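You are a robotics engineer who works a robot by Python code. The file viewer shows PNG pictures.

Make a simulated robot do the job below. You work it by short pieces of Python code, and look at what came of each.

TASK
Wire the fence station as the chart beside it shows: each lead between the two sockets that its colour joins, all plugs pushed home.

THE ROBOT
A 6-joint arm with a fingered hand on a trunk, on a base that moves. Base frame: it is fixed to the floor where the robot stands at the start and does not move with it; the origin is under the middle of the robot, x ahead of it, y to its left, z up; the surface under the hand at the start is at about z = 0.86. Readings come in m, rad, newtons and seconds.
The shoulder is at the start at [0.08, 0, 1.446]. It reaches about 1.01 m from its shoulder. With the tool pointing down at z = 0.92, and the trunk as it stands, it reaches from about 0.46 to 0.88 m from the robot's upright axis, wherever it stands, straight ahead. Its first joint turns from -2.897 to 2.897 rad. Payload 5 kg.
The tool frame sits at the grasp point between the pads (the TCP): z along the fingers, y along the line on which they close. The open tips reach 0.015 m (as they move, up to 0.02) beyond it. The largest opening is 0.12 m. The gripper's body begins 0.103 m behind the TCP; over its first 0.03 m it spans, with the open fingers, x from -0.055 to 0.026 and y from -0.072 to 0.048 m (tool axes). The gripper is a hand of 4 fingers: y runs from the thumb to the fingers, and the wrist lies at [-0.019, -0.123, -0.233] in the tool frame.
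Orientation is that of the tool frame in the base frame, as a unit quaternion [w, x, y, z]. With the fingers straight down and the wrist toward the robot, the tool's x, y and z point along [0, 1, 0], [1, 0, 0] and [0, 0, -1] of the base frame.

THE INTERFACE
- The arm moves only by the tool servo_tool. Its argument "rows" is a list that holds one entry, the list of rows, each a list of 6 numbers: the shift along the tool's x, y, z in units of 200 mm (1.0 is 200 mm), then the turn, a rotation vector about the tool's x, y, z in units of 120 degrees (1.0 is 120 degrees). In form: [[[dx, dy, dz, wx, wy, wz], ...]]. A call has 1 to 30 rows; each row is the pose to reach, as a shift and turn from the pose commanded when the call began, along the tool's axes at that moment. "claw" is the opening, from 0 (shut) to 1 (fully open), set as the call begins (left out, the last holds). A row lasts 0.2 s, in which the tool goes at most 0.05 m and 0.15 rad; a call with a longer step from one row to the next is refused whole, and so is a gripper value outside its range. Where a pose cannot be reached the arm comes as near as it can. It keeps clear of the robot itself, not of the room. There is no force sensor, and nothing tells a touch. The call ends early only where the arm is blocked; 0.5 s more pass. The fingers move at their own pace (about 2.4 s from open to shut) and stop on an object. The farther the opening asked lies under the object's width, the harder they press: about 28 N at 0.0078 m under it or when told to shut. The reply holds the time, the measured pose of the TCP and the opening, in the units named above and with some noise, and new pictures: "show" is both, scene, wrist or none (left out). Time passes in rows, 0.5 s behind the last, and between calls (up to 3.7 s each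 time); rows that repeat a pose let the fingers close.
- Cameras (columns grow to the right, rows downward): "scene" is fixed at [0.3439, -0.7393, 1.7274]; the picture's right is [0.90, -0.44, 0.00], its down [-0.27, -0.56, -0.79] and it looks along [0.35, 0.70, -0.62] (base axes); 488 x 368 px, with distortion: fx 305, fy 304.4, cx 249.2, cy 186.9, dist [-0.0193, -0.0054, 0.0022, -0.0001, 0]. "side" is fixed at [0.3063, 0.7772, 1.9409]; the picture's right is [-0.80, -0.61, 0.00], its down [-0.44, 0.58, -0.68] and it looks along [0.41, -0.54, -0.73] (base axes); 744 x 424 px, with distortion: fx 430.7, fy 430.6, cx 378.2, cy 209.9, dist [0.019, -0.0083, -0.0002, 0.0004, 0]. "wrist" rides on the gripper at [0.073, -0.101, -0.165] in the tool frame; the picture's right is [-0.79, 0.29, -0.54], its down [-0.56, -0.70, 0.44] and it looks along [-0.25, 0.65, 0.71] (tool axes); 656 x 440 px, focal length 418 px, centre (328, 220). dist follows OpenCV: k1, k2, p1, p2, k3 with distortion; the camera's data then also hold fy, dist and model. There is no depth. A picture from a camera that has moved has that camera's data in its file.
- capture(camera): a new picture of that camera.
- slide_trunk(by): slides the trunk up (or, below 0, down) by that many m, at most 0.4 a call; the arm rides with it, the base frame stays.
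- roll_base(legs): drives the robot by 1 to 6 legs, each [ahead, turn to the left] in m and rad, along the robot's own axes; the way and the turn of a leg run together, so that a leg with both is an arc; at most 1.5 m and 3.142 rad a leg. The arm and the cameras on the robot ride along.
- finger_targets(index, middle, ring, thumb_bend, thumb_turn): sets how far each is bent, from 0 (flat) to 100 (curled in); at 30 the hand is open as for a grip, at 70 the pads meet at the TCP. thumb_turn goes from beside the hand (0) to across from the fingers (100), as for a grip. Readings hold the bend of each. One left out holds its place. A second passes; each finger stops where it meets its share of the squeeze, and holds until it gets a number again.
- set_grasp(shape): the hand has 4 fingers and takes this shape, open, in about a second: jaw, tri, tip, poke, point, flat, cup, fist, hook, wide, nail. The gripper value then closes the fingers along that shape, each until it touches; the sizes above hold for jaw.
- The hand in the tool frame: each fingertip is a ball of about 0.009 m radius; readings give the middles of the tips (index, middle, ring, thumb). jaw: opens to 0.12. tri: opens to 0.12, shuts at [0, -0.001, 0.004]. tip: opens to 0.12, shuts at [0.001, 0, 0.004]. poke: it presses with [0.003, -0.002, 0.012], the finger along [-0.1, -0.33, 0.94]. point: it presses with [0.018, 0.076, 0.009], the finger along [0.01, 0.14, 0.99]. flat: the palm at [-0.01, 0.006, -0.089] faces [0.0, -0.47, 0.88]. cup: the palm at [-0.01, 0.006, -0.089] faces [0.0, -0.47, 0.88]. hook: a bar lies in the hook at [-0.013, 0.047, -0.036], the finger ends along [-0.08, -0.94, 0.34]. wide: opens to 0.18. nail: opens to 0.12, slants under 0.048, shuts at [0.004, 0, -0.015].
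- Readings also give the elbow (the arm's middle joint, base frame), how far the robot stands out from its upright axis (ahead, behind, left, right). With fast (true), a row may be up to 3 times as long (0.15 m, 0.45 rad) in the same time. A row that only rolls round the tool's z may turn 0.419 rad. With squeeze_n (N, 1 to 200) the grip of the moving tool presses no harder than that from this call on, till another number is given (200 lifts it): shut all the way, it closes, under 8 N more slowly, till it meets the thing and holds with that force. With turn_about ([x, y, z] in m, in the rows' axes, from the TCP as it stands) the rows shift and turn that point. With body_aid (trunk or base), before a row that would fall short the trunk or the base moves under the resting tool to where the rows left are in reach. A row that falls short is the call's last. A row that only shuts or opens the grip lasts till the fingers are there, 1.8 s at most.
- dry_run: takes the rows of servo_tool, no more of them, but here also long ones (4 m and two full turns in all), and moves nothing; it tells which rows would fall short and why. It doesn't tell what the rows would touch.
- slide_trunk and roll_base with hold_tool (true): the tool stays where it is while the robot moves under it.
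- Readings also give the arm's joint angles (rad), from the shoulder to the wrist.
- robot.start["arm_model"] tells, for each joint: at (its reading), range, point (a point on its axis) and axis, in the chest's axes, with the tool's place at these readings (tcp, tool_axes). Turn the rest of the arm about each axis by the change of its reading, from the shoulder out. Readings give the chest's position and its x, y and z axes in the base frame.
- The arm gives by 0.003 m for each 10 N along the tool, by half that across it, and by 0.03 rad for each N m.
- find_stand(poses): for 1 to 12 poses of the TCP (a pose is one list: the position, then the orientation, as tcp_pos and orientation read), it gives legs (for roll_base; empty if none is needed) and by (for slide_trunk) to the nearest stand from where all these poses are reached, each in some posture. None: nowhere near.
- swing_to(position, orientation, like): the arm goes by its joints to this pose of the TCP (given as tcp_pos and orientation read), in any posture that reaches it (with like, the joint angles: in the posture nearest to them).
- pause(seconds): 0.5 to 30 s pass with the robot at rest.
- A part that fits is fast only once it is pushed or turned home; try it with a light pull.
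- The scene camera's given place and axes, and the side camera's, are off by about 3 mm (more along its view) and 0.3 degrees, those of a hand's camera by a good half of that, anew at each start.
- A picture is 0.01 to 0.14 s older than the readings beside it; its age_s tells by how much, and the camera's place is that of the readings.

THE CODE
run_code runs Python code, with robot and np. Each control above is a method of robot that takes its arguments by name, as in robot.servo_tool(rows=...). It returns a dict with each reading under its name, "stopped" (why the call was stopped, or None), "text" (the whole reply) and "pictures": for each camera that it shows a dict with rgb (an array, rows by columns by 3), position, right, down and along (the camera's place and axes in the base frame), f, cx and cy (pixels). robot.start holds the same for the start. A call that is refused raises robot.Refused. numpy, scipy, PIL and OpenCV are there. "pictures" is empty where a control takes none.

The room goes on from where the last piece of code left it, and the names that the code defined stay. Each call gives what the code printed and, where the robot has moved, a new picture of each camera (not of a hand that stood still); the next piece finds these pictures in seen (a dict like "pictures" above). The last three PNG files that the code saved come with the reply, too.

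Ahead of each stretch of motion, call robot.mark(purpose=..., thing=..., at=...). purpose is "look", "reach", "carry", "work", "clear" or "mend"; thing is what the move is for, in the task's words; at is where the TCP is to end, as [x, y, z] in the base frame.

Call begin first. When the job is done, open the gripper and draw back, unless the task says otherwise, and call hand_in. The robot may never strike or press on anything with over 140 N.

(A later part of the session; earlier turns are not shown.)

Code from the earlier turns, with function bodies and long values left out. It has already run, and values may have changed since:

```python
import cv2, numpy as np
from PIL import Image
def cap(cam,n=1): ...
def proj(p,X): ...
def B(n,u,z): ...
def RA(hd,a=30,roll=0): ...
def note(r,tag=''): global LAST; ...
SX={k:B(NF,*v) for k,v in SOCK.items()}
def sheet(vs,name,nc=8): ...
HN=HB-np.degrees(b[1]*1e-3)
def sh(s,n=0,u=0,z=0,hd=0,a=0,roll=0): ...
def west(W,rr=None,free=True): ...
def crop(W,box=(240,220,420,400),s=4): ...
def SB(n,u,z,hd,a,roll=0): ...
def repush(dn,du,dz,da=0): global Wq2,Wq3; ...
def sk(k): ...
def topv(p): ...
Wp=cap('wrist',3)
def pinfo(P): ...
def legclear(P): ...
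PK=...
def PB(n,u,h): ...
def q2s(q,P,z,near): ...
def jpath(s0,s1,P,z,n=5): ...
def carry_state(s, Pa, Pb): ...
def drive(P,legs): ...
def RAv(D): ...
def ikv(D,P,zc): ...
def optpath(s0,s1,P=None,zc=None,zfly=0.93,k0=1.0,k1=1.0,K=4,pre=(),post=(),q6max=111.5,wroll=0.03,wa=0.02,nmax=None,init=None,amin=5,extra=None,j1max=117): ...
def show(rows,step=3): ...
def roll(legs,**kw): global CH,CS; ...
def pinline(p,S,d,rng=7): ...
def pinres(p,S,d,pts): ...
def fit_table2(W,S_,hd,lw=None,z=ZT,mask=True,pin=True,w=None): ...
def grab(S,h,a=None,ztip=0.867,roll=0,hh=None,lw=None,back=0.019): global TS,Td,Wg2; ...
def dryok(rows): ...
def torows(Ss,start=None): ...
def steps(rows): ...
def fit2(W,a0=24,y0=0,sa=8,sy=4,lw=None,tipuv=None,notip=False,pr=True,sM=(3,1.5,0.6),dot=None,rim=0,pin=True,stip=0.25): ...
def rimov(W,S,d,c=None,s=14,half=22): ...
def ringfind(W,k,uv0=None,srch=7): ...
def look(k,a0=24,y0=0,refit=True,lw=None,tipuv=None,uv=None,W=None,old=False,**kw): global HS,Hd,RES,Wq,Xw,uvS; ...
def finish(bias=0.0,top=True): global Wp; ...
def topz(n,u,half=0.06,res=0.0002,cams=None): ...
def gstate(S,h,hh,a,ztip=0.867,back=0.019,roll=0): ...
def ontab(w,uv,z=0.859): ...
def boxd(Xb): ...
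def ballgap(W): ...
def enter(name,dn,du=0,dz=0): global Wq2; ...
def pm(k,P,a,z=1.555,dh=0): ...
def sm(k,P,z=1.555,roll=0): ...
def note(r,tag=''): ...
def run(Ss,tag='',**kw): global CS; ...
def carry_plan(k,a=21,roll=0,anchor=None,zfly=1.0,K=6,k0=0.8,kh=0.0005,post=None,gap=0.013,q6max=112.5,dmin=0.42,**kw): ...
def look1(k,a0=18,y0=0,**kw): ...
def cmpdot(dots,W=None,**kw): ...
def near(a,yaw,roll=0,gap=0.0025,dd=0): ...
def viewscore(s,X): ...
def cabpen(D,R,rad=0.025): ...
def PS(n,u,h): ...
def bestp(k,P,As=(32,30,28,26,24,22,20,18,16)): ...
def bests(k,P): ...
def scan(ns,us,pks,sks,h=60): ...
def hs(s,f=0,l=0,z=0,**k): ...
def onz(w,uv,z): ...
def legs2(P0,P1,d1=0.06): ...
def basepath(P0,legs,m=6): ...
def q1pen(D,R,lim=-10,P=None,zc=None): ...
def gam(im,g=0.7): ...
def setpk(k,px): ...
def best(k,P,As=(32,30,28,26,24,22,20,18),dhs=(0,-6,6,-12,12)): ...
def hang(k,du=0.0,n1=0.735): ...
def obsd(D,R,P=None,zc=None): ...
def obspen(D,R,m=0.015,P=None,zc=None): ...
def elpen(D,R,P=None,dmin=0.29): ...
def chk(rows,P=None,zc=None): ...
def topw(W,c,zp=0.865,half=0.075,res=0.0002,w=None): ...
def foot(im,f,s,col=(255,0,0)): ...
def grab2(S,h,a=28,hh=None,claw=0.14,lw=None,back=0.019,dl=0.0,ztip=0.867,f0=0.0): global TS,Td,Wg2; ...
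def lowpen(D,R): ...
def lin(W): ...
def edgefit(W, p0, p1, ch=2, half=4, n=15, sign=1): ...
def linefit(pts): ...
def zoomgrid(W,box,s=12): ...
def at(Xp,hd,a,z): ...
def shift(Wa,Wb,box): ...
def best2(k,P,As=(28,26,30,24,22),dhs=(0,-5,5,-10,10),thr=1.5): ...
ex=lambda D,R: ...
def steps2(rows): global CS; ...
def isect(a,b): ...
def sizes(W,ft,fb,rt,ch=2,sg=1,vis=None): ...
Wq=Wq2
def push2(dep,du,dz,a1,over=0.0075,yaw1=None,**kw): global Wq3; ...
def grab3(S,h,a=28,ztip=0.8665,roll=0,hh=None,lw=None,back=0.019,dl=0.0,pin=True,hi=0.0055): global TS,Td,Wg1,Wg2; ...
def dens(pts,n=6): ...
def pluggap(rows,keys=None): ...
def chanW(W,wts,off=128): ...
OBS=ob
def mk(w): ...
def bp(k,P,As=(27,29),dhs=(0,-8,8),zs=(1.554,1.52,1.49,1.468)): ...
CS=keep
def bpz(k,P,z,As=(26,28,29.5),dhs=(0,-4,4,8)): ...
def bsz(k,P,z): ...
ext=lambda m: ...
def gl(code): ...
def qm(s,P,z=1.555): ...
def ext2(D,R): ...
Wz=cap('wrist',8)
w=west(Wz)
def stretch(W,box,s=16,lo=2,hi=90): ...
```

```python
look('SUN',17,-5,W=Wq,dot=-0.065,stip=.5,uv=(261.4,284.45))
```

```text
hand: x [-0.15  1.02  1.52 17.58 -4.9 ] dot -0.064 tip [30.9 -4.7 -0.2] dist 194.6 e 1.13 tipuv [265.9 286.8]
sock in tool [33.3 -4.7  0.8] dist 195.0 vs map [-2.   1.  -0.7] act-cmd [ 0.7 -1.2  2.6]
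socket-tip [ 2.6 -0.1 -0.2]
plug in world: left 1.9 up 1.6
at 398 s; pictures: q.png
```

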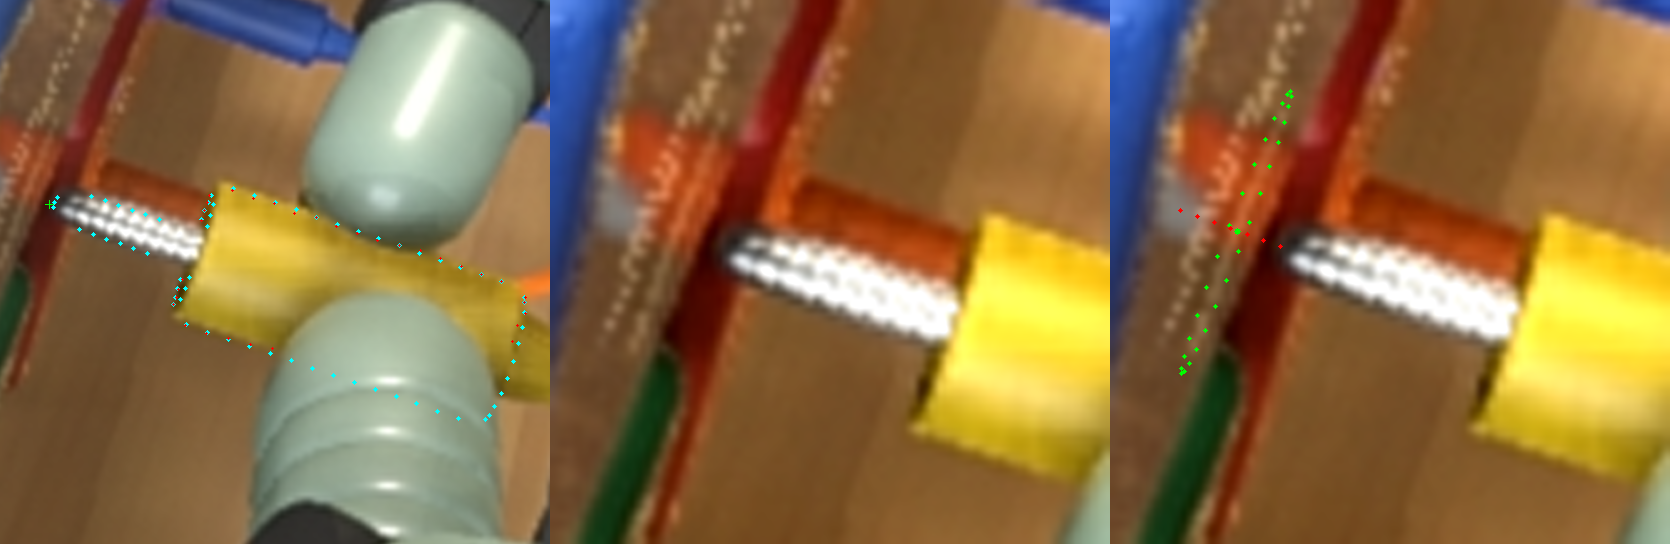

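```python
enter('yellow lead',0.0057,0.0002,0.0002)
```

```text
enter t 398.7 stop None tcpB [0.8566 0.5491 1.1192] open 0.0048 q [  47.   45.    0.   60.  -42. -110.  119.] chest [0.2093 0.2389 1.541 ]
   errB mm [-1.3 -3.1  3.4] deg [ 0.48 -0.17  0.05] tips [[6.1, 9.9, -14.9], [0.4, -15.0, -17.5]]
act-cmd [-0.2 -0.1  2.7]
at 399 s; pictures: scene, wrist, side, q.png
```

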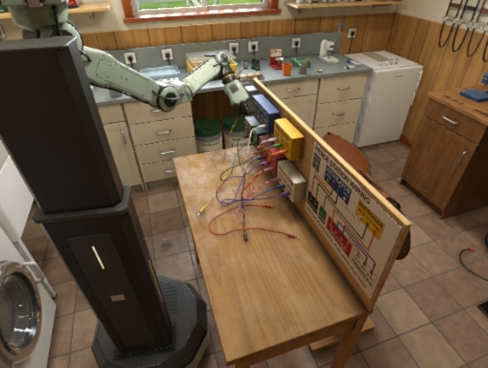

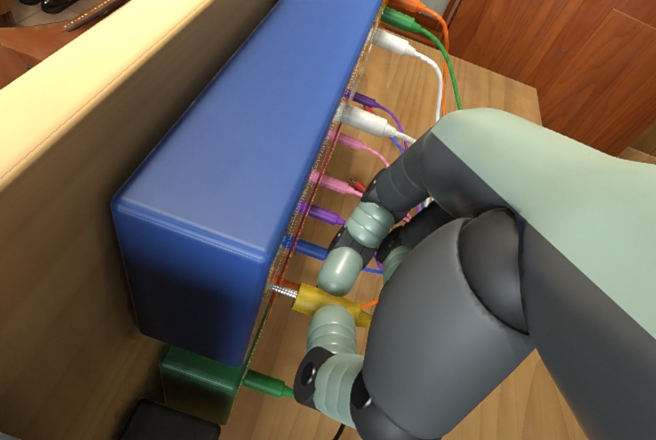

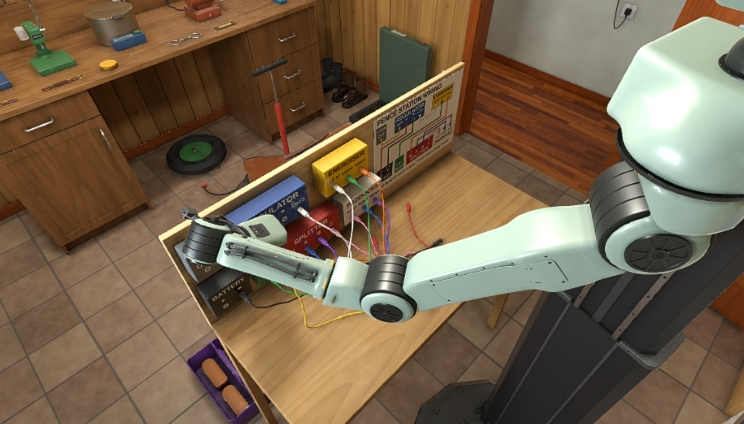

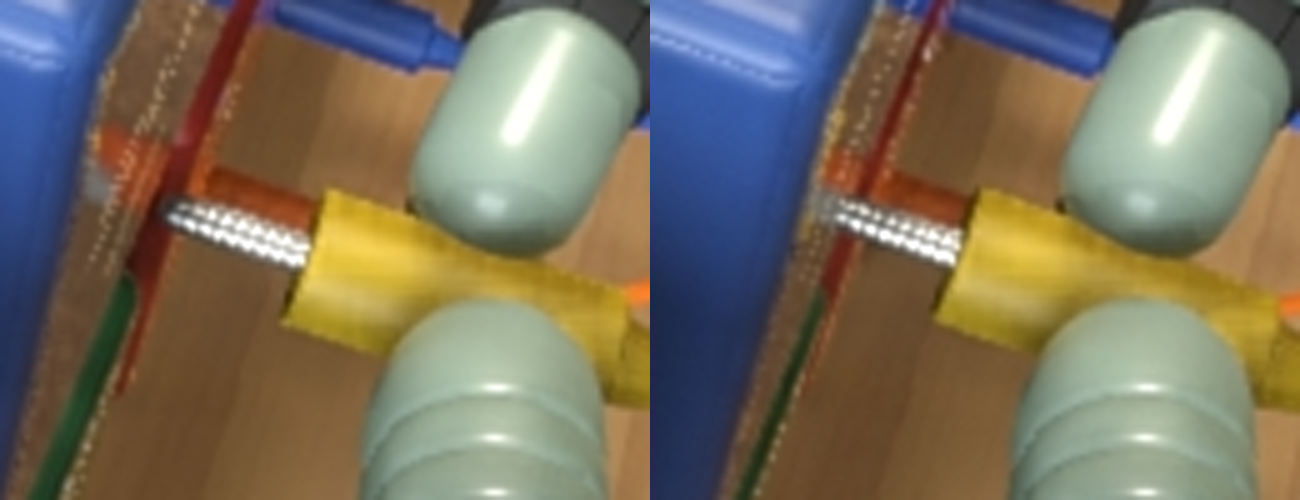

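```python
push2(0.002,0.0009,0.0008,23,over=0.0115,yaw1=-1.5,claw=0.0,squeeze_n=29)
```

```text
rows 6 joint margin 6.1(row 0) hand 0 cam 81 wrist 164 | over table hand 299 cam 437 q [  47.   46.    0.   56.  -44. -109.  120.] [  47.   46.    0.   58.  -43. -104.  122.]
cam n max 0.888 at [0.888  0.6529 1.2969]
push t 400.0 stop None tcpB [0.8728 0.5504 1.12  ] open 0.0044 q [  47.   45.    0.   59.  -44. -105.  121.] chest [0.206  0.2391 1.541 ]
   errB mm [-8.9 -2.6  3.3] deg [ 0.28 -0.01 -0.37] tips [[6.1, 9.4, -14.1], [-2.2, -14.3, -17.9]]
at 400 s; pictures: scene, wrist, side, q.png
```

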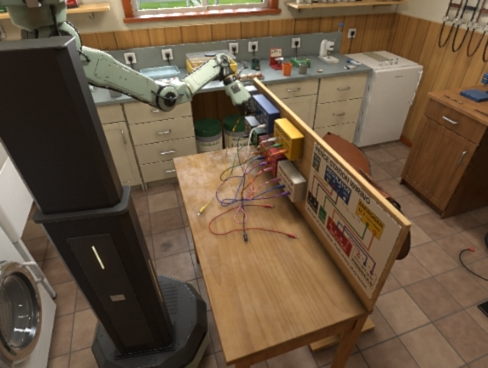

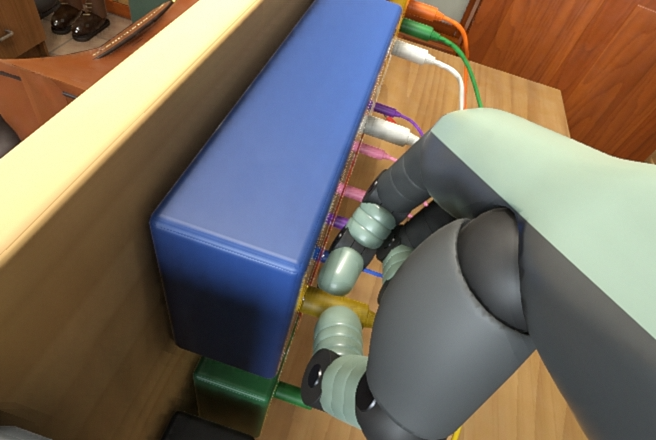

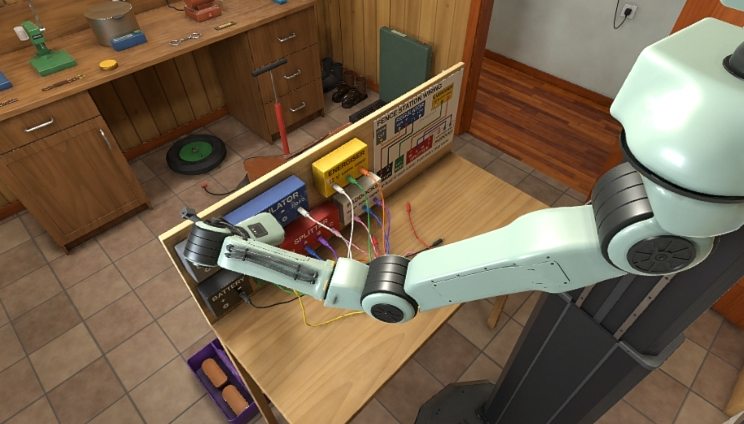

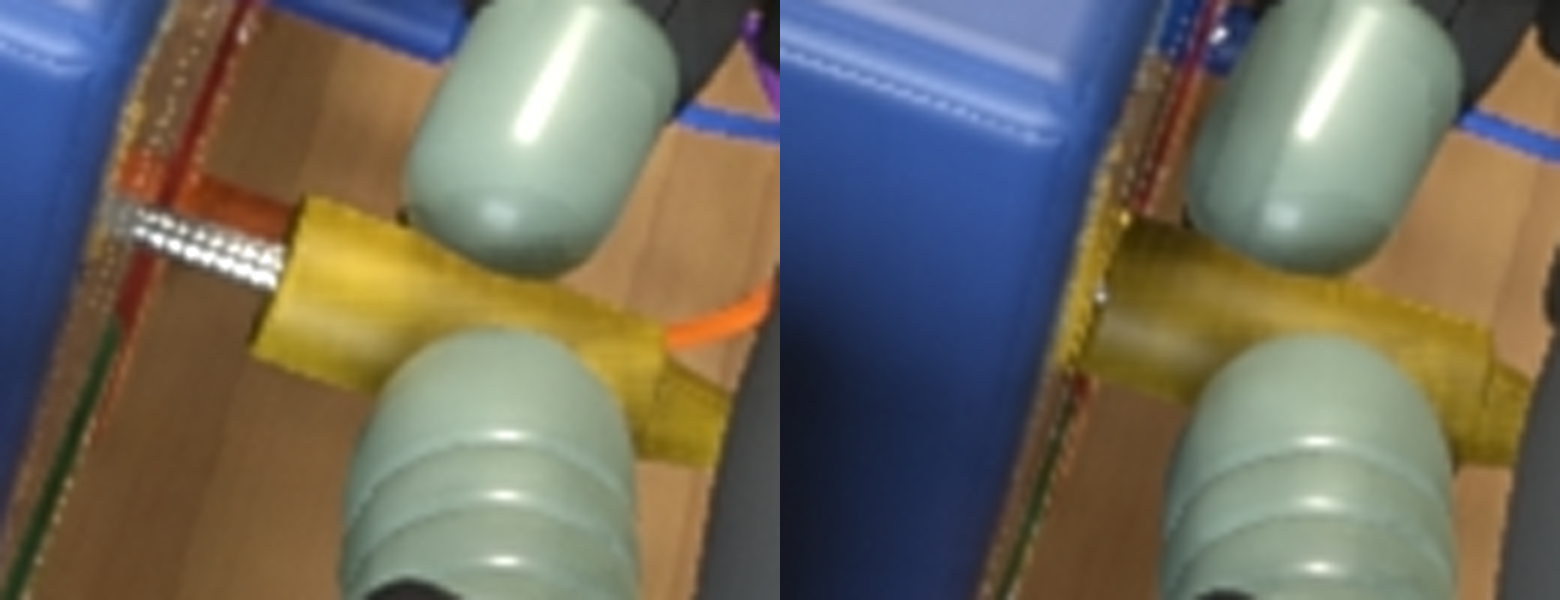

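```python
Wz=cap('wrist',8);sheet([zoomgrid(Wz,(285,275,330,322),18)],'t.png')
```

```text
at 400 s; pictures: t.png
```

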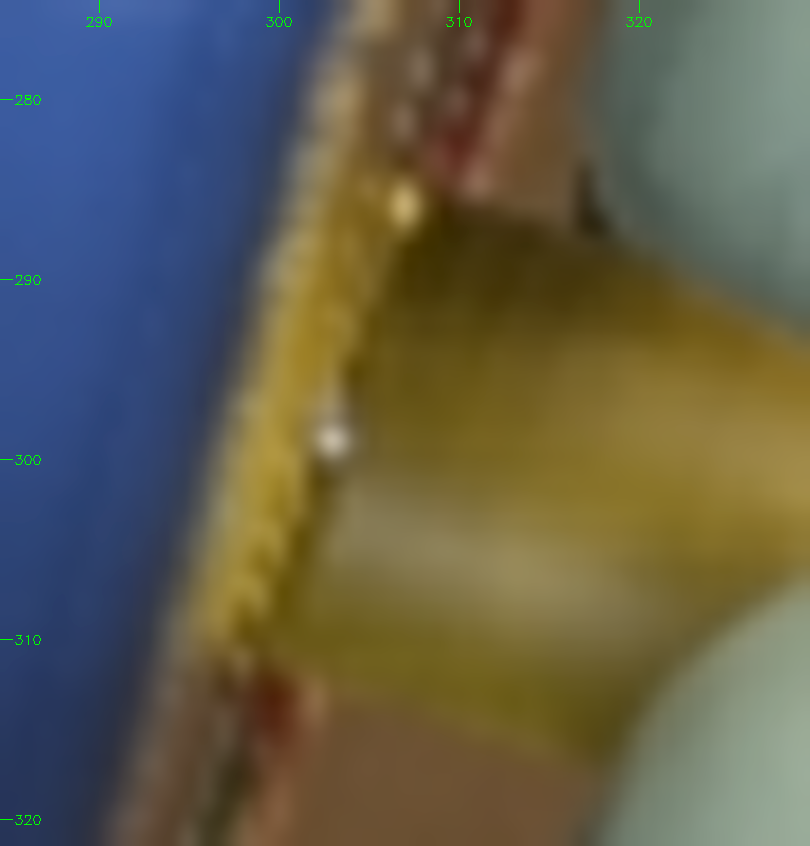

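```python
repush(0.004,0.0007,0.0,da=0.5)
Wz=cap('wrist',6);sheet([zoomgrid(Wz,(285,275,330,322),14)],'t.png')
```

```text
cam n max 0.891 at [0.8905 0.6536 1.2969]
push t 401.1 stop None tcpB [0.8751 0.5496 1.1186] open 0.0044 q [  47.   45.    0.   58.  -44. -105.  122.] chest [0.2037 0.2385 1.5423]
   errB mm [-10.8  -4.1   1.9] deg [ 0.04  0.23 -0.2 ] tips [[6.1, 9.4, -14.1], [-3.0, -13.9, -17.9]]
at 401 s; pictures: scene, wrist, side, q.png, t.png
```

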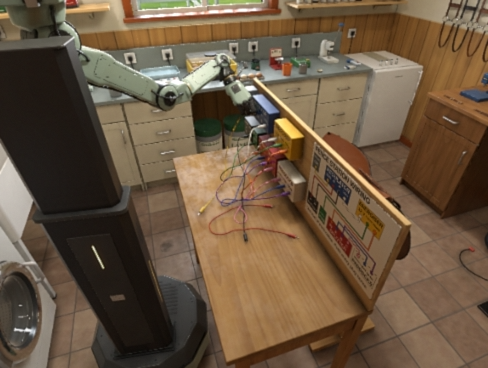

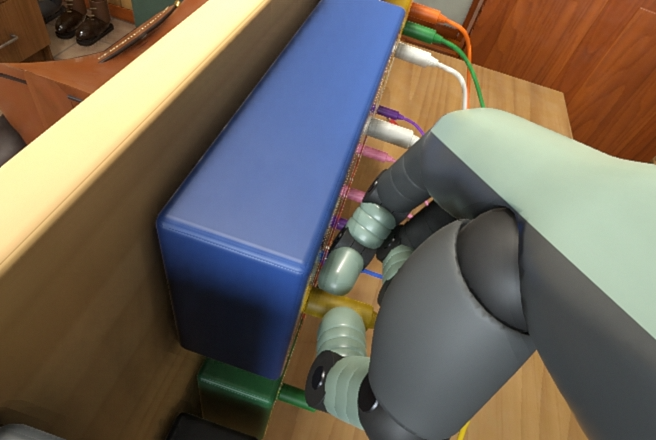

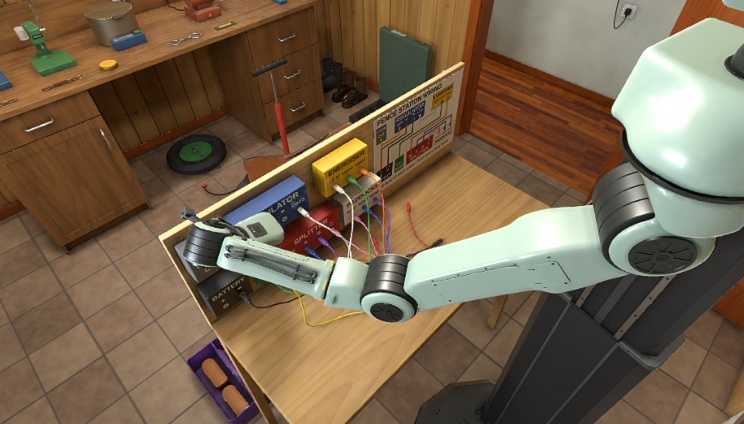

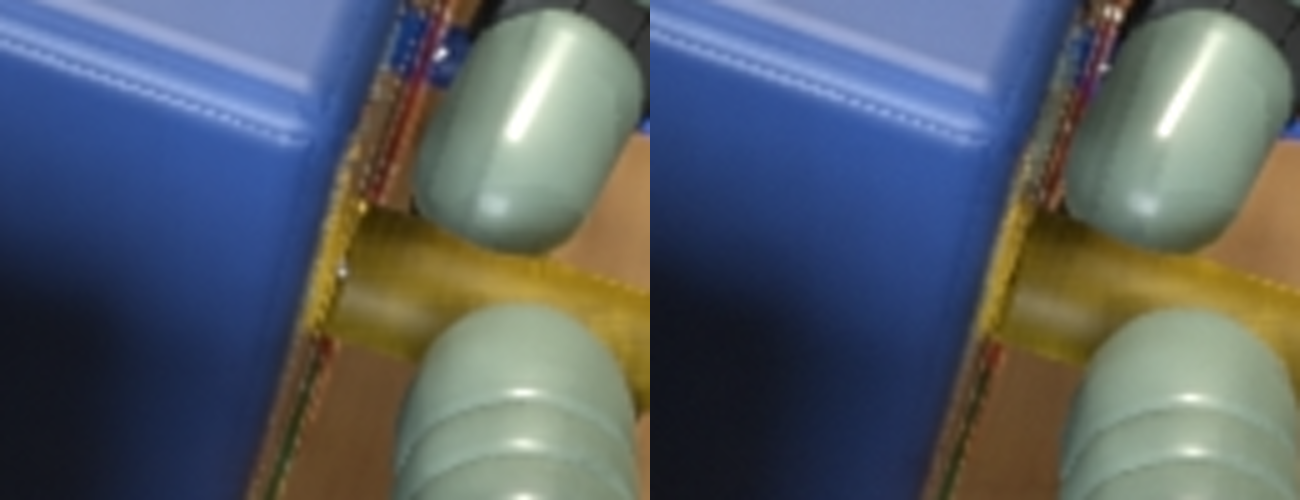

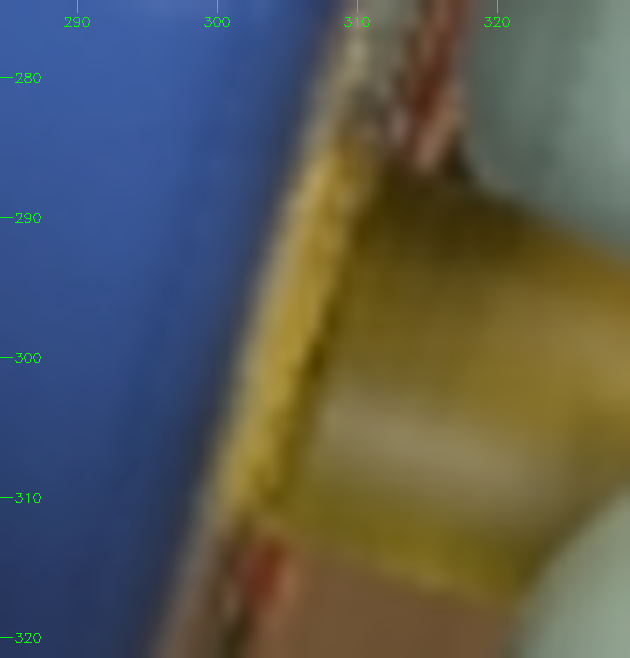

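```python
finish(0.0)
Wz=cap('wrist',6);sheet([zoomgrid(Wz,(275,265,330,322),14)],'t.png')
```

```text
pull t 402.3 stop None tcpB [0.8712 0.5489 1.1198] open 0.0058 q [  47.   44.    0.   61.  -45. -106.  121.] chest [0.2095 0.2402 1.5419]
   errB mm [ 0.7 -4.9  3.1] deg [ 0.23 -0.1   0.08] tips [[5.1, 10.2, -15.0], [1.7, -16.7, -17.0]]
at 402 s; pictures: scene, wrist, side, q.png, a.png, t.png
```

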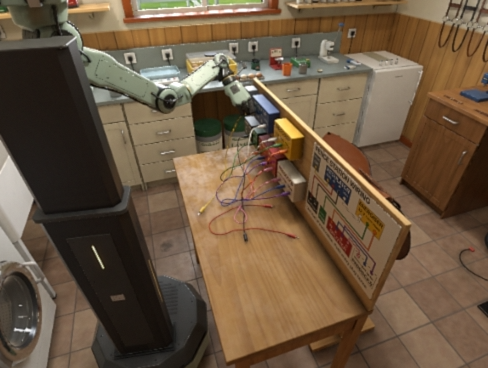

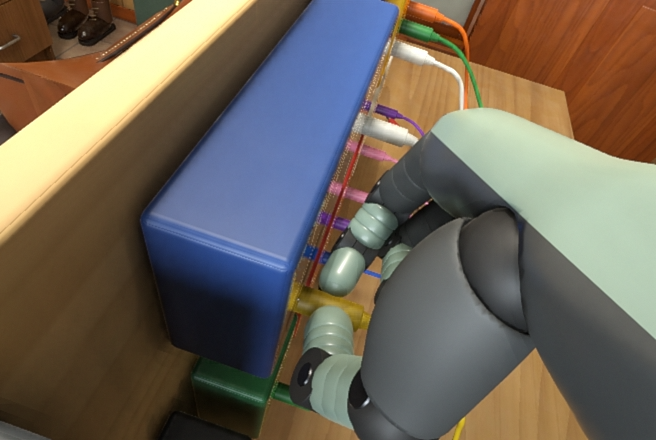

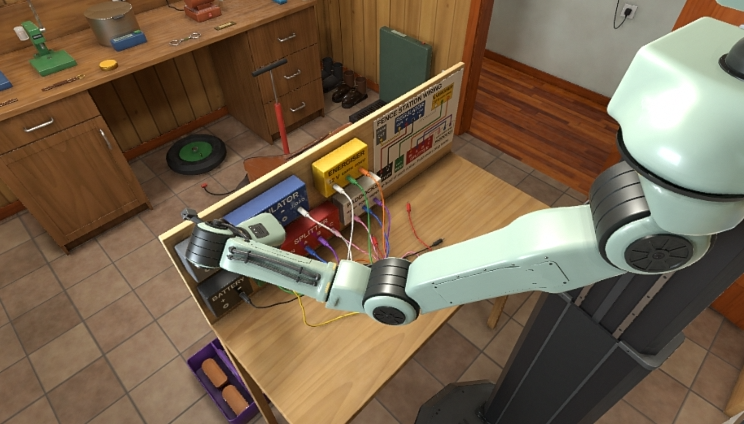

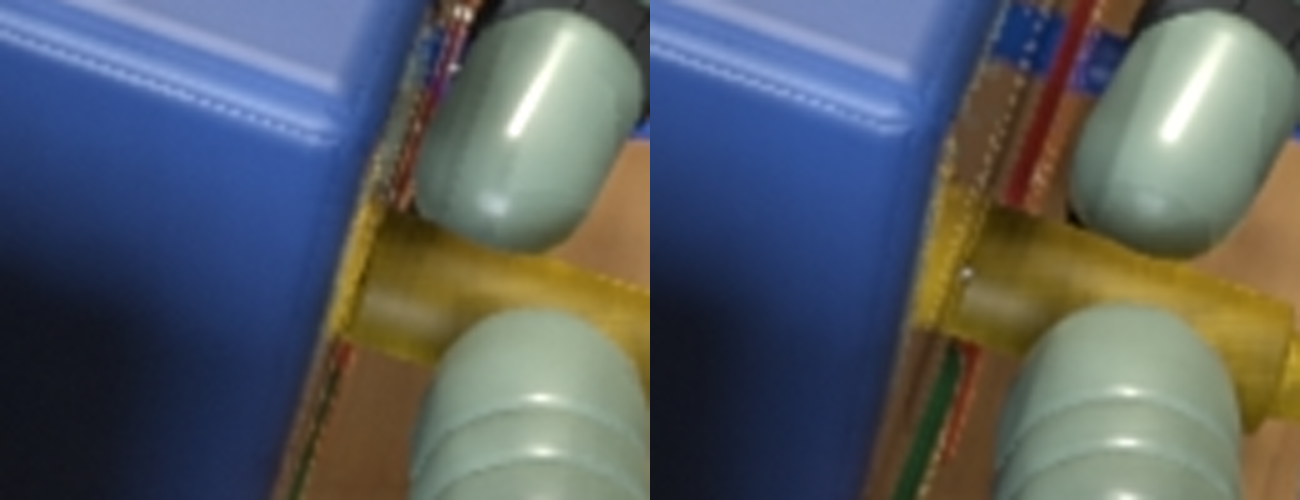

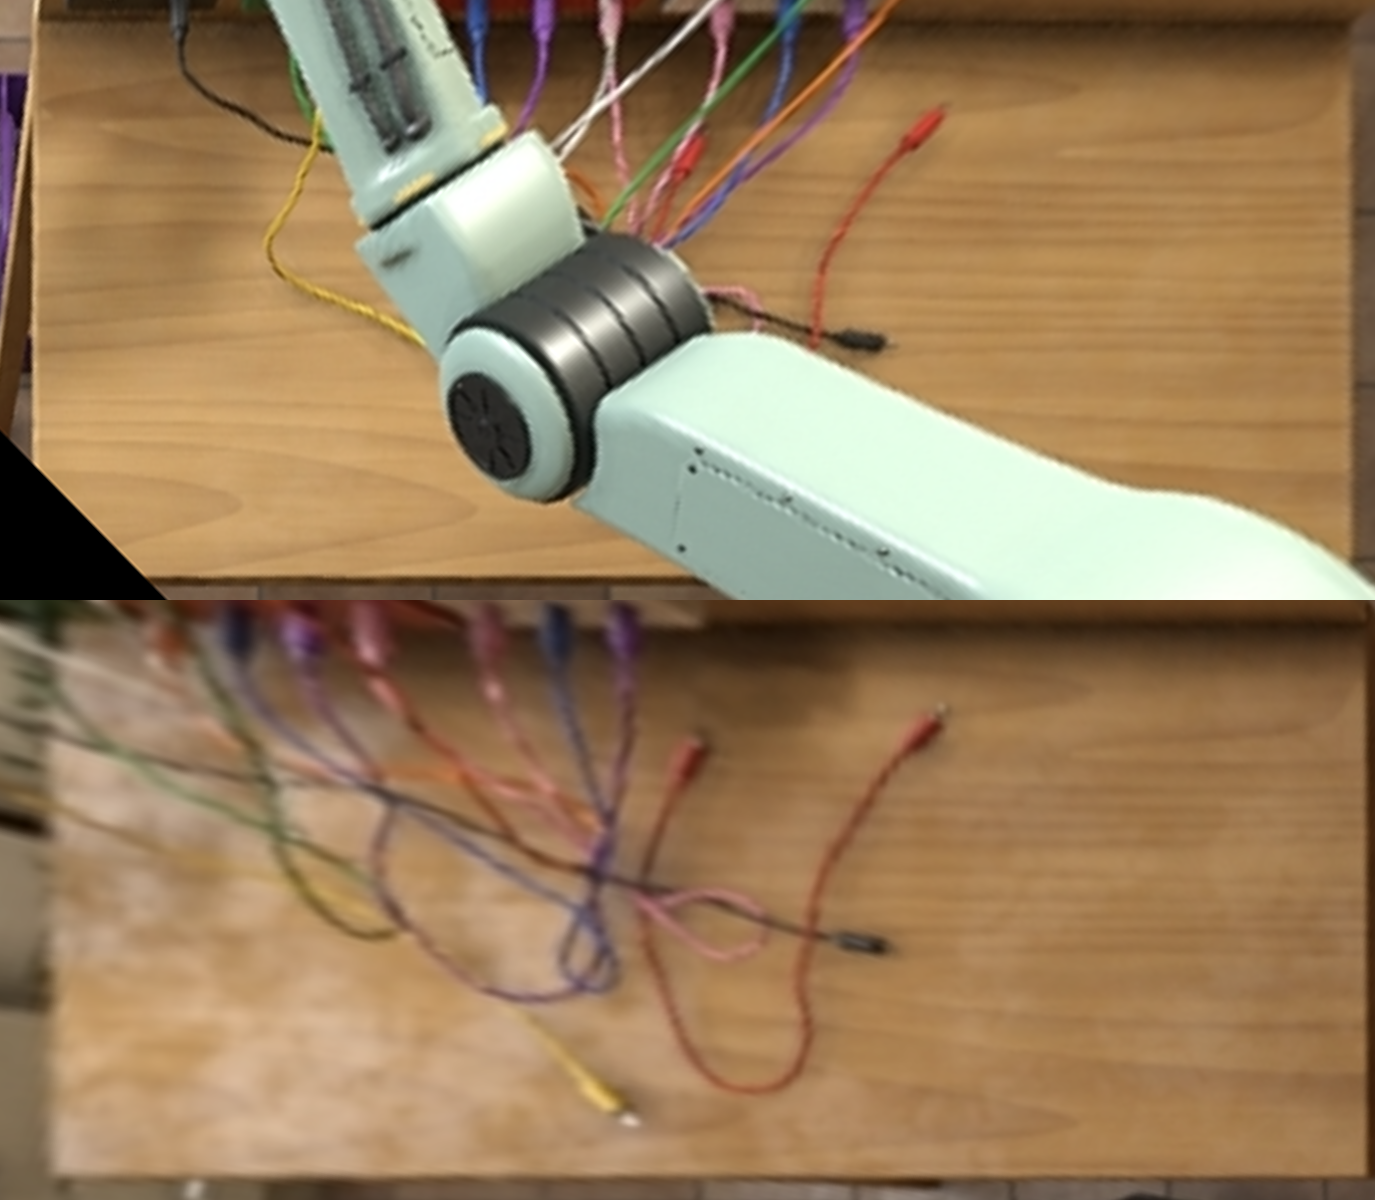

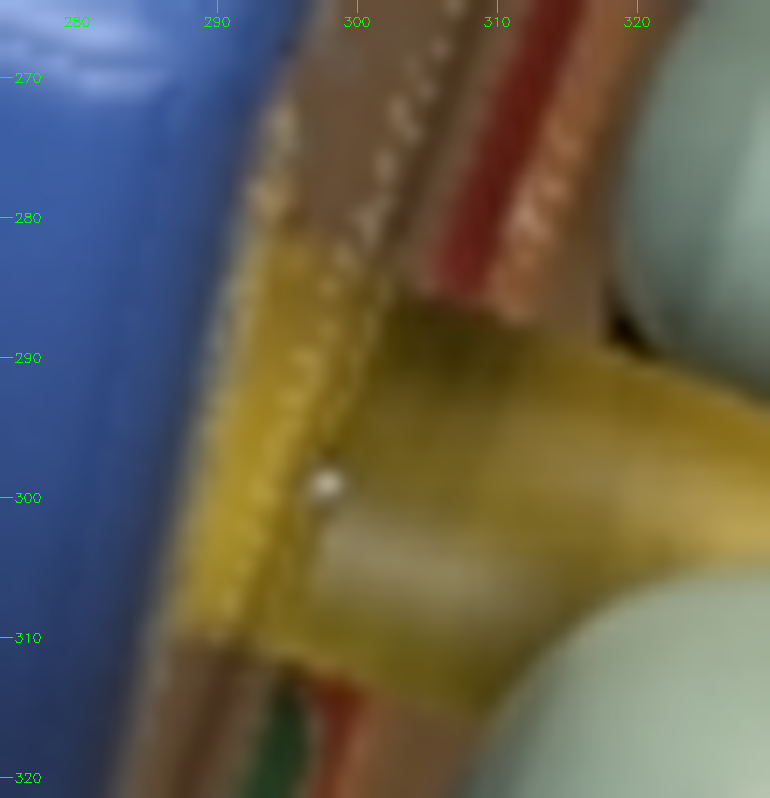

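```python
s_=CS.copy()
rows=[sh(s_,u=0.0012,n=0.0003),sh(s_,u=0.0018,n=0.002),sh(s_,u=0.0022,n=0.0055),sh(s_,u=0.0026,n=0.009),sh(s_,u=0.0028,n=0.0112)]
robot.mark(purpose='work',thing='yellow lead',at=rows[-1][:3].tolist())
r=run(rows,'push',claw=0.0,squeeze_n=29)
cap('wrist');Wq3=cap('wrist',6);sheet([zoomgrid(Wp,(275,265,335,322),12),zoomgrid(Wq3,(275,265,335,322),12)],'t.png')
```

```text
push t 403.6 stop None tcpB [0.8744 0.5527 1.1209] open 0.0042 q [  47.   45.    0.   58.  -44. -105.  122.] chest [0.2064 0.2392 1.5416]
   errB mm [-7.4 -3.8  4.2] deg [ 0.15  0.23 -0.17] tips [[4.3, 11.1, -14.1], [-1.2, -13.0, -17.6]]
at 404 s; pictures: scene, wrist, side, t.png
```

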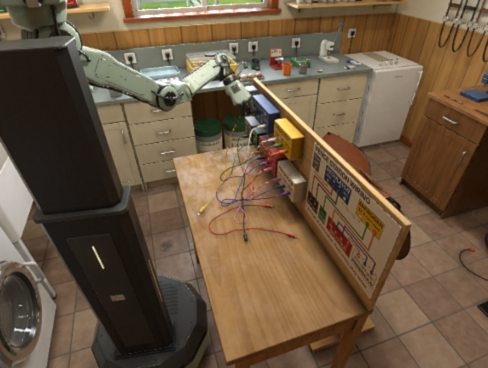

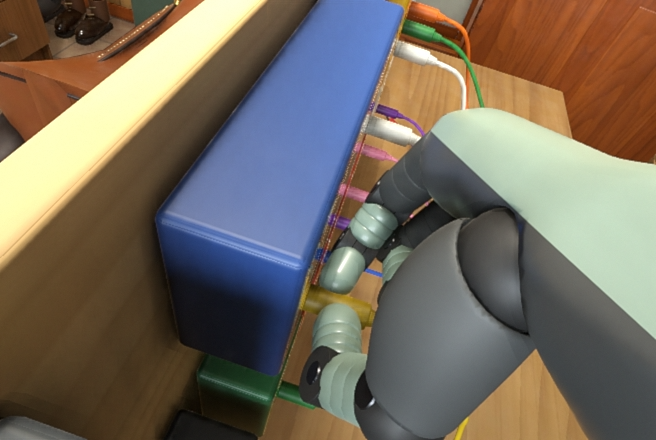

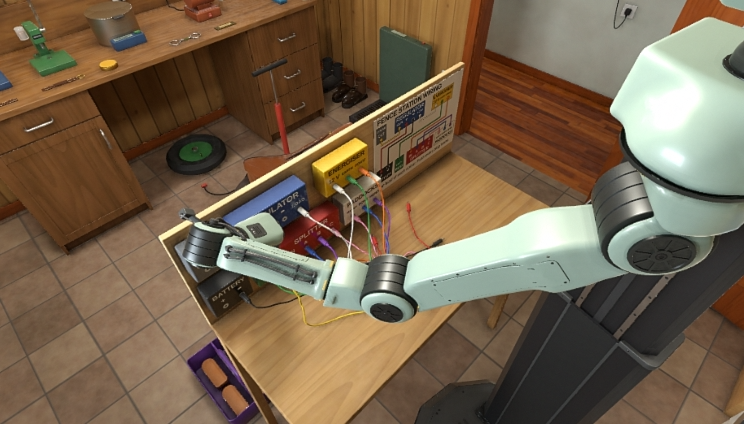

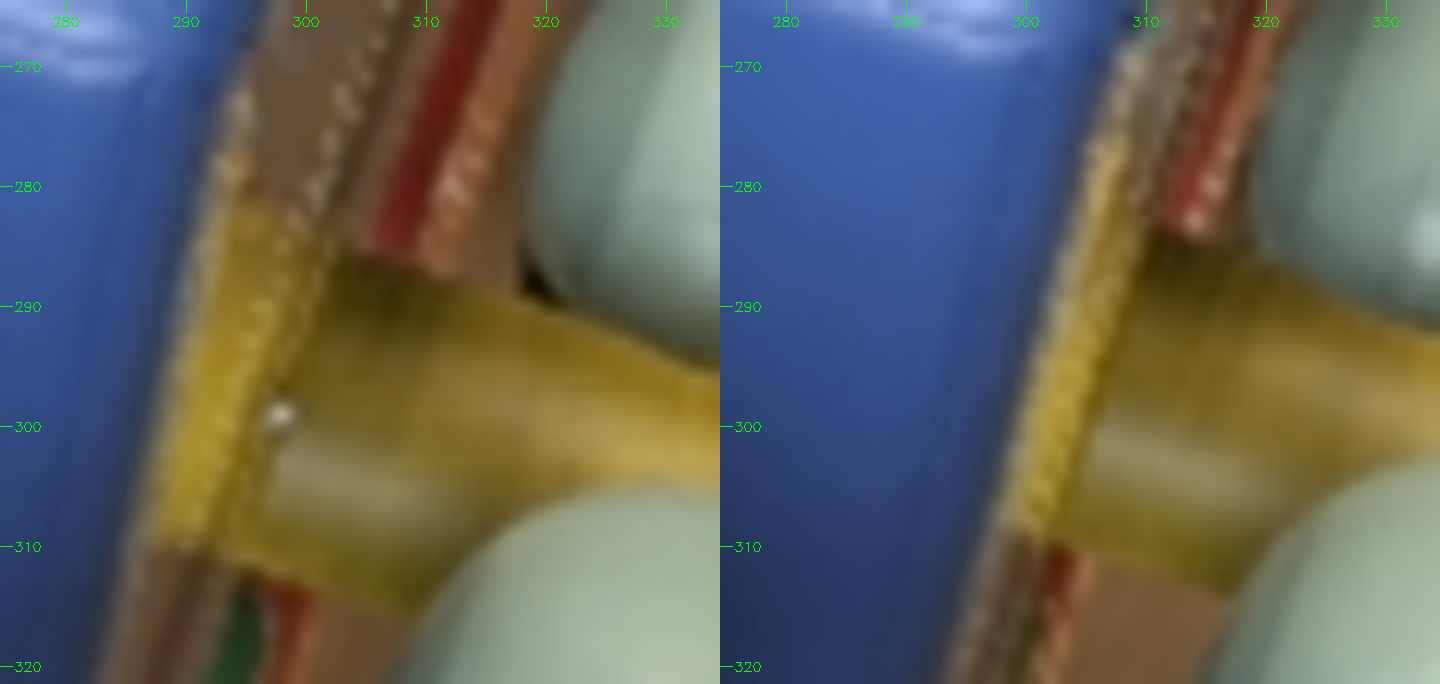

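```python
finish(0.0005,top=False)
Wz=cap('wrist',6);sheet([zoomgrid(Wz,(275,265,330,322),14)],'t.png')
```

```text
pull t 404.9 stop None tcpB [0.8713 0.5525 1.1196] open 0.0043 q [  47.   44.    0.   61.  -44. -106.  121.] chest [0.2099 0.2398 1.5411]
   errB mm [ 1.9 -4.1  2.9] deg [ 0.14  0.01 -0.06] tips [[4.3, 11.1, -14.1], [1.9, -13.6, -17.4]]
at 405 s; pictures: scene, wrist, side, q.png, t.png
```

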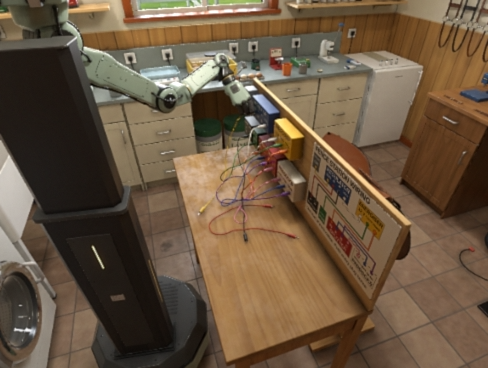

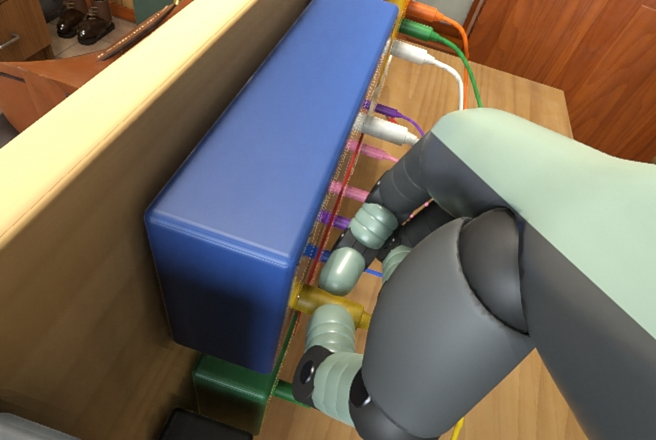

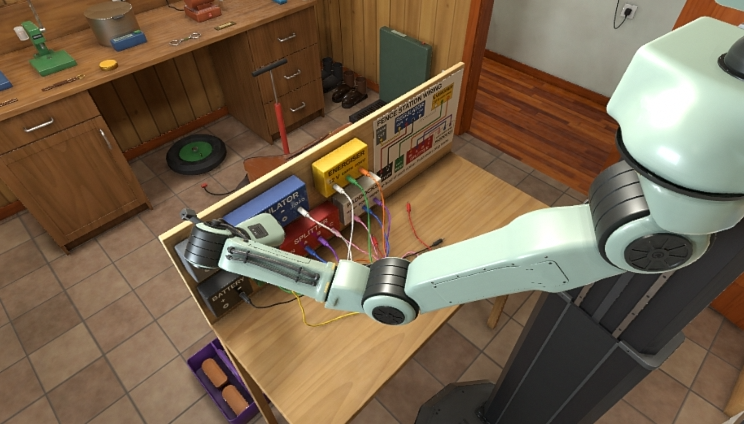

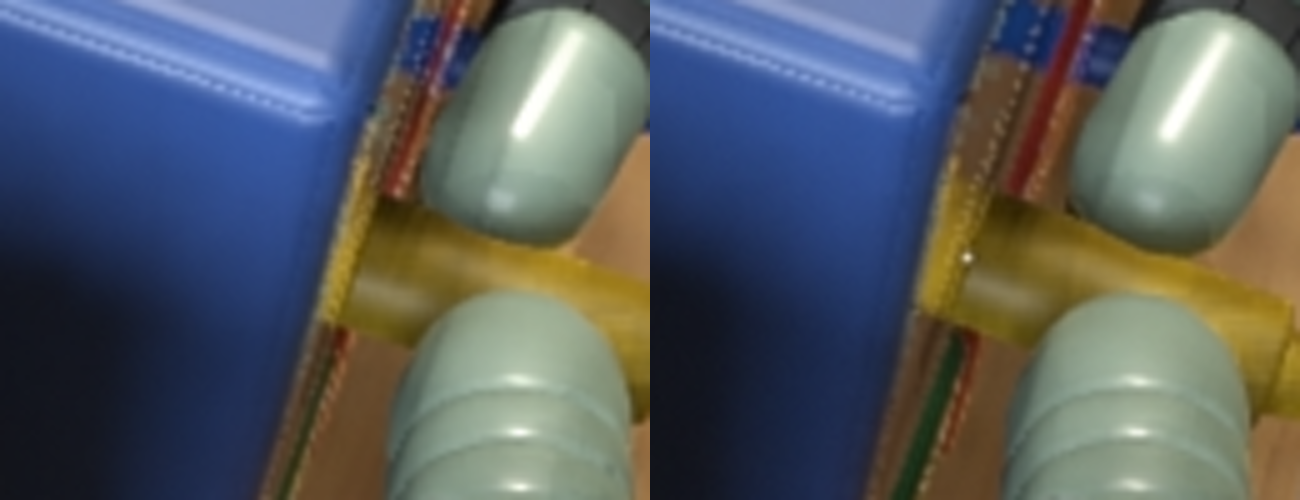

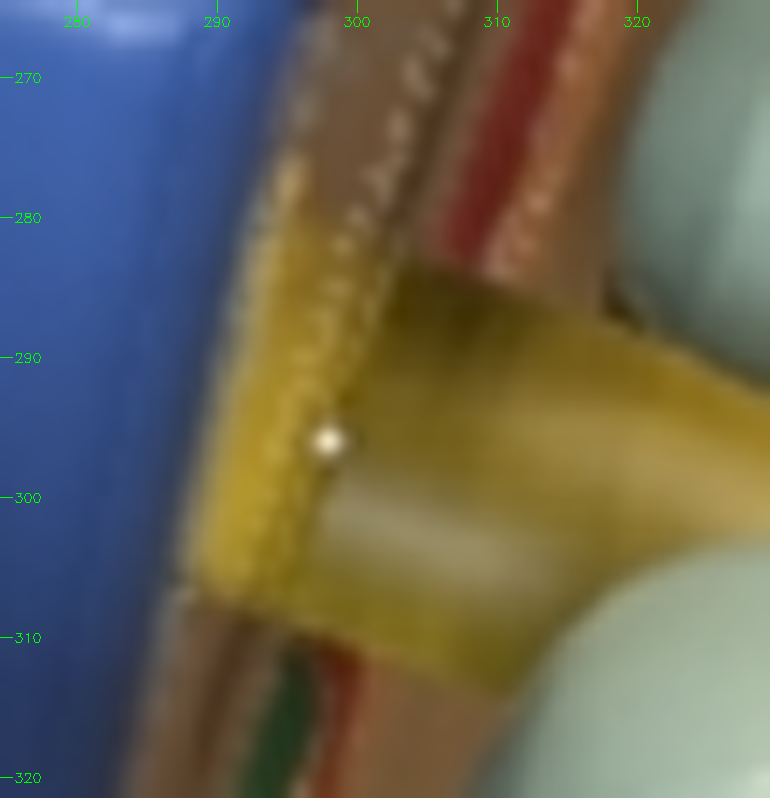

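```python
Sc8=cap('scene',10);tv=topv(Sc8)
Image.fromarray(cv2.resize(tv[420:560,500:680],None,fx=5,fy=5,interpolation=cv2.INTER_CUBIC)).save('t.png')
setpk('ye1',(616,506,585,481))
P_=np.array(LAST['robot x, y, heading'])
OBS['ye']=[B(.86,.553,1.129),B(.83,.553,1.129),B(.79,.55,1.11),B(.76,.545,1.07),B(.745,.54,1.02),B(.73,.53,.96),B(.71,.51,.90)]
def pm2(k,P,a,z,dh=0,ro=0):
    g=gstate(PK[k][0],PK[k][1],PK[k][1]+dh,a,roll=ro);q,d,_,_=ikv(np.array([g,sh(g,z=0.016,roll=2)]),P,z)
    return min((115+q[:,2]).min(),(172-np.abs(q[:,3])).min(),(0.749-d.max())*1000,125-q[:,0].max())
for ah,tu in[(0.0,25),(0.05,20),(0.08,15),(0.10,15),(0.10,20),(0.10,25),(0.14,10),(0.14,15),(0.14,20),(0.18,10),(0.18,15),(0.22,10)]:
    P=drive(P_,[[ah,np.radians(tu)]])
    b=max([(round(float(pm2('ye1',P,a,z,dh)),1),a,z,dh) for a in(25,27,29) for z in(1.554,1.541) for dh in(-6,0,6)])
    print(ah,tu,pinfo(P),'leg %.2f'%legclear(P),b,round(float(pm2('ye1',P,27,1.541,0)),1),bsz('SOLAR',P,1.541),bsz('R+',P,1.541),bsz('B+',P,1.541))
```

```text
ye1 [0.546 0.258 0.866] 231
0.0 25 base n0.210 u0.240 sh n0.188 u0.317 hdrel 106 leg 0.53 (1.1, 29, 1.554, -6) -3.5 SOLAR -6(r8) R+ 6(r0) B+ -65(r8)
0.05 20 base n0.209 u0.290 sh n0.195 u0.368 hdrel 101 leg 0.49 (0.7, 29, 1.554, -6) -3.9 SOLAR 6(r0) R+ 6(r0) B+ -33(r8)
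0.08 15 base n0.213 u0.320 sh n0.205 u0.399 hdrel 96 leg 0.46 (-0.1, 29, 1.554, -6) -4.4 SOLAR 6(r0) R+ 6(r0) B+ -10(r8)
0.1 15 base n0.213 u0.339 sh n0.206 u0.419 hdrel 96 leg 0.45 (0.8, 29, 1.554, -6) -3.7 SOLAR 6(r0) R+ 6(r0) B+ 0(r8)
0.1 20 base n0.209 u0.339 sh n0.194 u0.418 hdrel 101 leg 0.45 (1.4, 27, 1.554, -6) -2.2 SOLAR 6(r0) R+ 6(r0) B+ -9(r8)
0.1 25 base n0.205 u0.339 sh n0.183 u0.416 hdrel 106 leg 0.45 (2.4, 25, 1.554, 0) -0.4 SOLAR 6(r0) R+ 6(r0) B+ -18(r8)
0.14 10 base n0.221 u0.379 sh n0.220 u0.459 hdrel 91 leg 0.41 (0.7, 29, 1.554, -6) -3.6 SOLAR 4(r0) R+ 6(r0) B+ 6(r0)
0.14 15 base n0.215 u0.379 sh n0.207 u0.459 hdrel 96 leg 0.42 (1.5, 25, 1.554, -6) -1.9 SOLAR 6(r0) R+ 6(r0) B+ 6(r4)
0.14 20 base n0.209 u0.379 sh n0.194 u0.458 hdrel 101 leg 0.42 (2.8, 27, 1.554, 6) 0.2 SOLAR 6(r0) R+ 6(r0) B+ 6(r8)
0.18 10 base n0.224 u0.419 sh n0.223 u0.499 hdrel 91 leg 0.38 (2.6, 29, 1.554, 0) -1.3 SOLAR 4(r0) R+ 6(r0) B+ 6(r0)
0.18 15 base n0.216 u0.419 sh n0.208 u0.499 hdrel 96 leg 0.39 (3.4, 27, 1.554, 6) 0.9 SOLAR 6(r0) R+ 6(r0) B+ 6(r0)
0.22 10 base n0.227 u0.459 sh n0.226 u0.539 hdrel 91 leg 0.36 (4.3, 27, 1.554, 6) 1.8 SOLAR 5(r0) R+ 6(r0) B+ 6(r0)
at 405 s; pictures: t.png
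```

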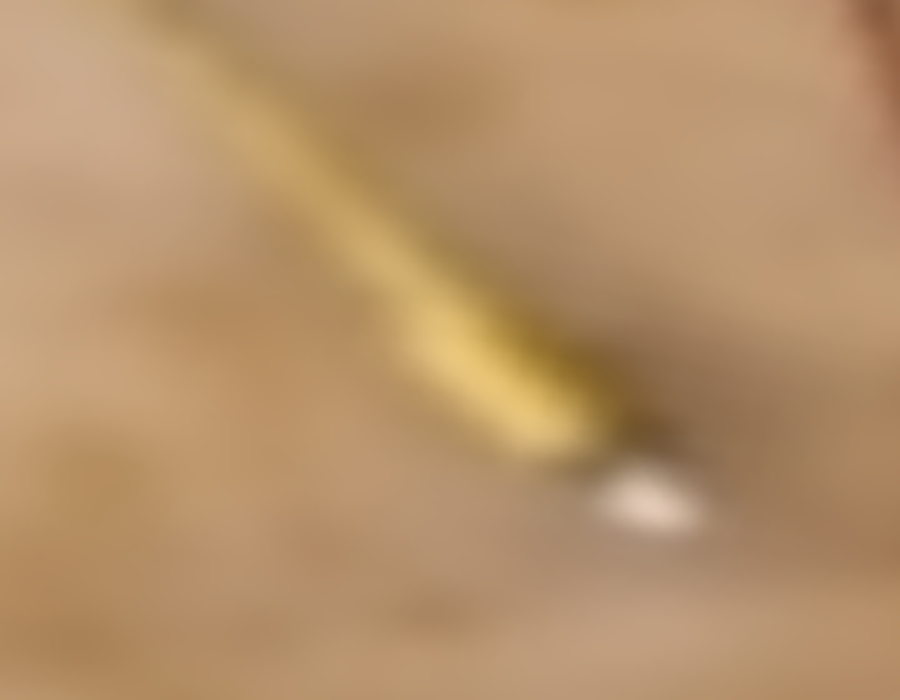

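```python
setpk('ye1',(620,509,587,481))
for ah,tu in[(0.14,25),(0.16,20),(0.16,24),(0.16,28),(0.18,18),(0.18,22),(0.18,26)]:
    P=drive(P_,[[ah,np.radians(tu)]])
    print(ah,tu,pinfo(P),'leg %.3f'%legclear(P),[[round(float(pm2('ye1',P,a,1.541,dh)),1) for dh in(-4,0,4)] for a in(25,27,29)],bsz('SOLAR',P,1.541),bsz('B+',P,1.541))
PY=drive(P_,[[0.18,np.radians(22)]])
for s in[SB(.72,.53,1.12,HN+15,26),SB(.73,.52,1.11,HN+25,26),SB(.72,.49,1.10,HN+45,26),SB(.70,.45,1.10,HN+70,24)]:
    print([round(qm(s,drive(P_,[[0.18*f,np.radians(22)*f]]),1.541)[0],1) for f in(0,.5,1)],[elpen(s[None],RA(*s[3:])[None],drive(P_,[[0.18*f,np.radians(22)*f]])).round(1)[0] for f in(0,.5,1)],obsd(s[None],RA(*s[3:])[None],PY,1.541).round(3))
```

```text
ye1 [0.544 0.256 0.866] 230
0.14 25 base n0.203 u0.378 sh n0.181 u0.456 hdrel 106 leg 0.427 [[-2.4, 0.5, 1.3], [-7.2, -4.0, -0.4], [-12.0, -8.7, -4.9]] SOLAR 6(r0) B+ -3(r8)
0.16 20 base n0.208 u0.399 sh n0.194 u0.478 hdrel 101 leg 0.409 [[0.7, 1.2, 0.7], [-3.8, -0.3, 1.3], [-8.5, -4.8, -0.7]] SOLAR 6(r0) B+ 6(r4)
0.16 24 base n0.203 u0.398 sh n0.183 u0.476 hdrel 105 leg 0.413 [[-6.6, -3.4, 0.3], [-11.2, -7.7, -3.9], [-15.9, -12.2, -8.1]] SOLAR 6(r0) B+ 6(r8)
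0.16 28 base n0.197 u0.398 sh n0.172 u0.474 hdrel 109 leg 0.418 [[-13.7, -10.6, -7.0], [-18.3, -14.9, -11.1], [-23.1, -19.5, -15.5]] SOLAR 6(r0) B+ -3(r8)
0.18 18 base n0.211 u0.419 sh n0.200 u0.498 hdrel 99 leg 0.393 [[-1.3, 2.0, 1.4], [-5.7, -1.9, 2.1], [-10.2, -6.2, -1.8]] SOLAR 6(r0) B+ 6(r0)
0.18 22 base n0.205 u0.419 sh n0.188 u0.497 hdrel 103 leg 0.398 [[-9.1, -5.6, -1.6], [-13.5, -9.8, -5.6], [-18.1, -14.1, -9.7]] SOLAR 6(r0) B+ 6(r4)
0.18 26 base n0.199 u0.418 sh n0.176 u0.495 hdrel 107 leg 0.403 [[-16.7, -13.2, -9.4], [-21.2, -17.5, -13.3], [-25.8, -21.8, -17.5]] SOLAR 6(r0) B+ 6(r8)
[np.float64(4.1), np.float64(8.5), np.float64(14.8)] [np.float64(0.0), np.float64(0.0), np.float64(0.0)] [0.069]
[np.float64(12.1), np.float64(16.7), np.float64(22.6)] [np.float64(0.0), np.float64(0.0), np.float64(0.0)] [0.058]
[np.float64(25.2), np.float64(29.4), np.float64(23.9)] [np.float64(0.0), np.float64(0.0), np.float64(0.0)] [0.057]
[np.float64(31.4), np.float64(30.9), np.float64(7.4)] [np.float64(0.0), np.float64(0.0), np.float64(0.0)] [0.05]
at 405 s; pictures: none, as the robot has not moved
```

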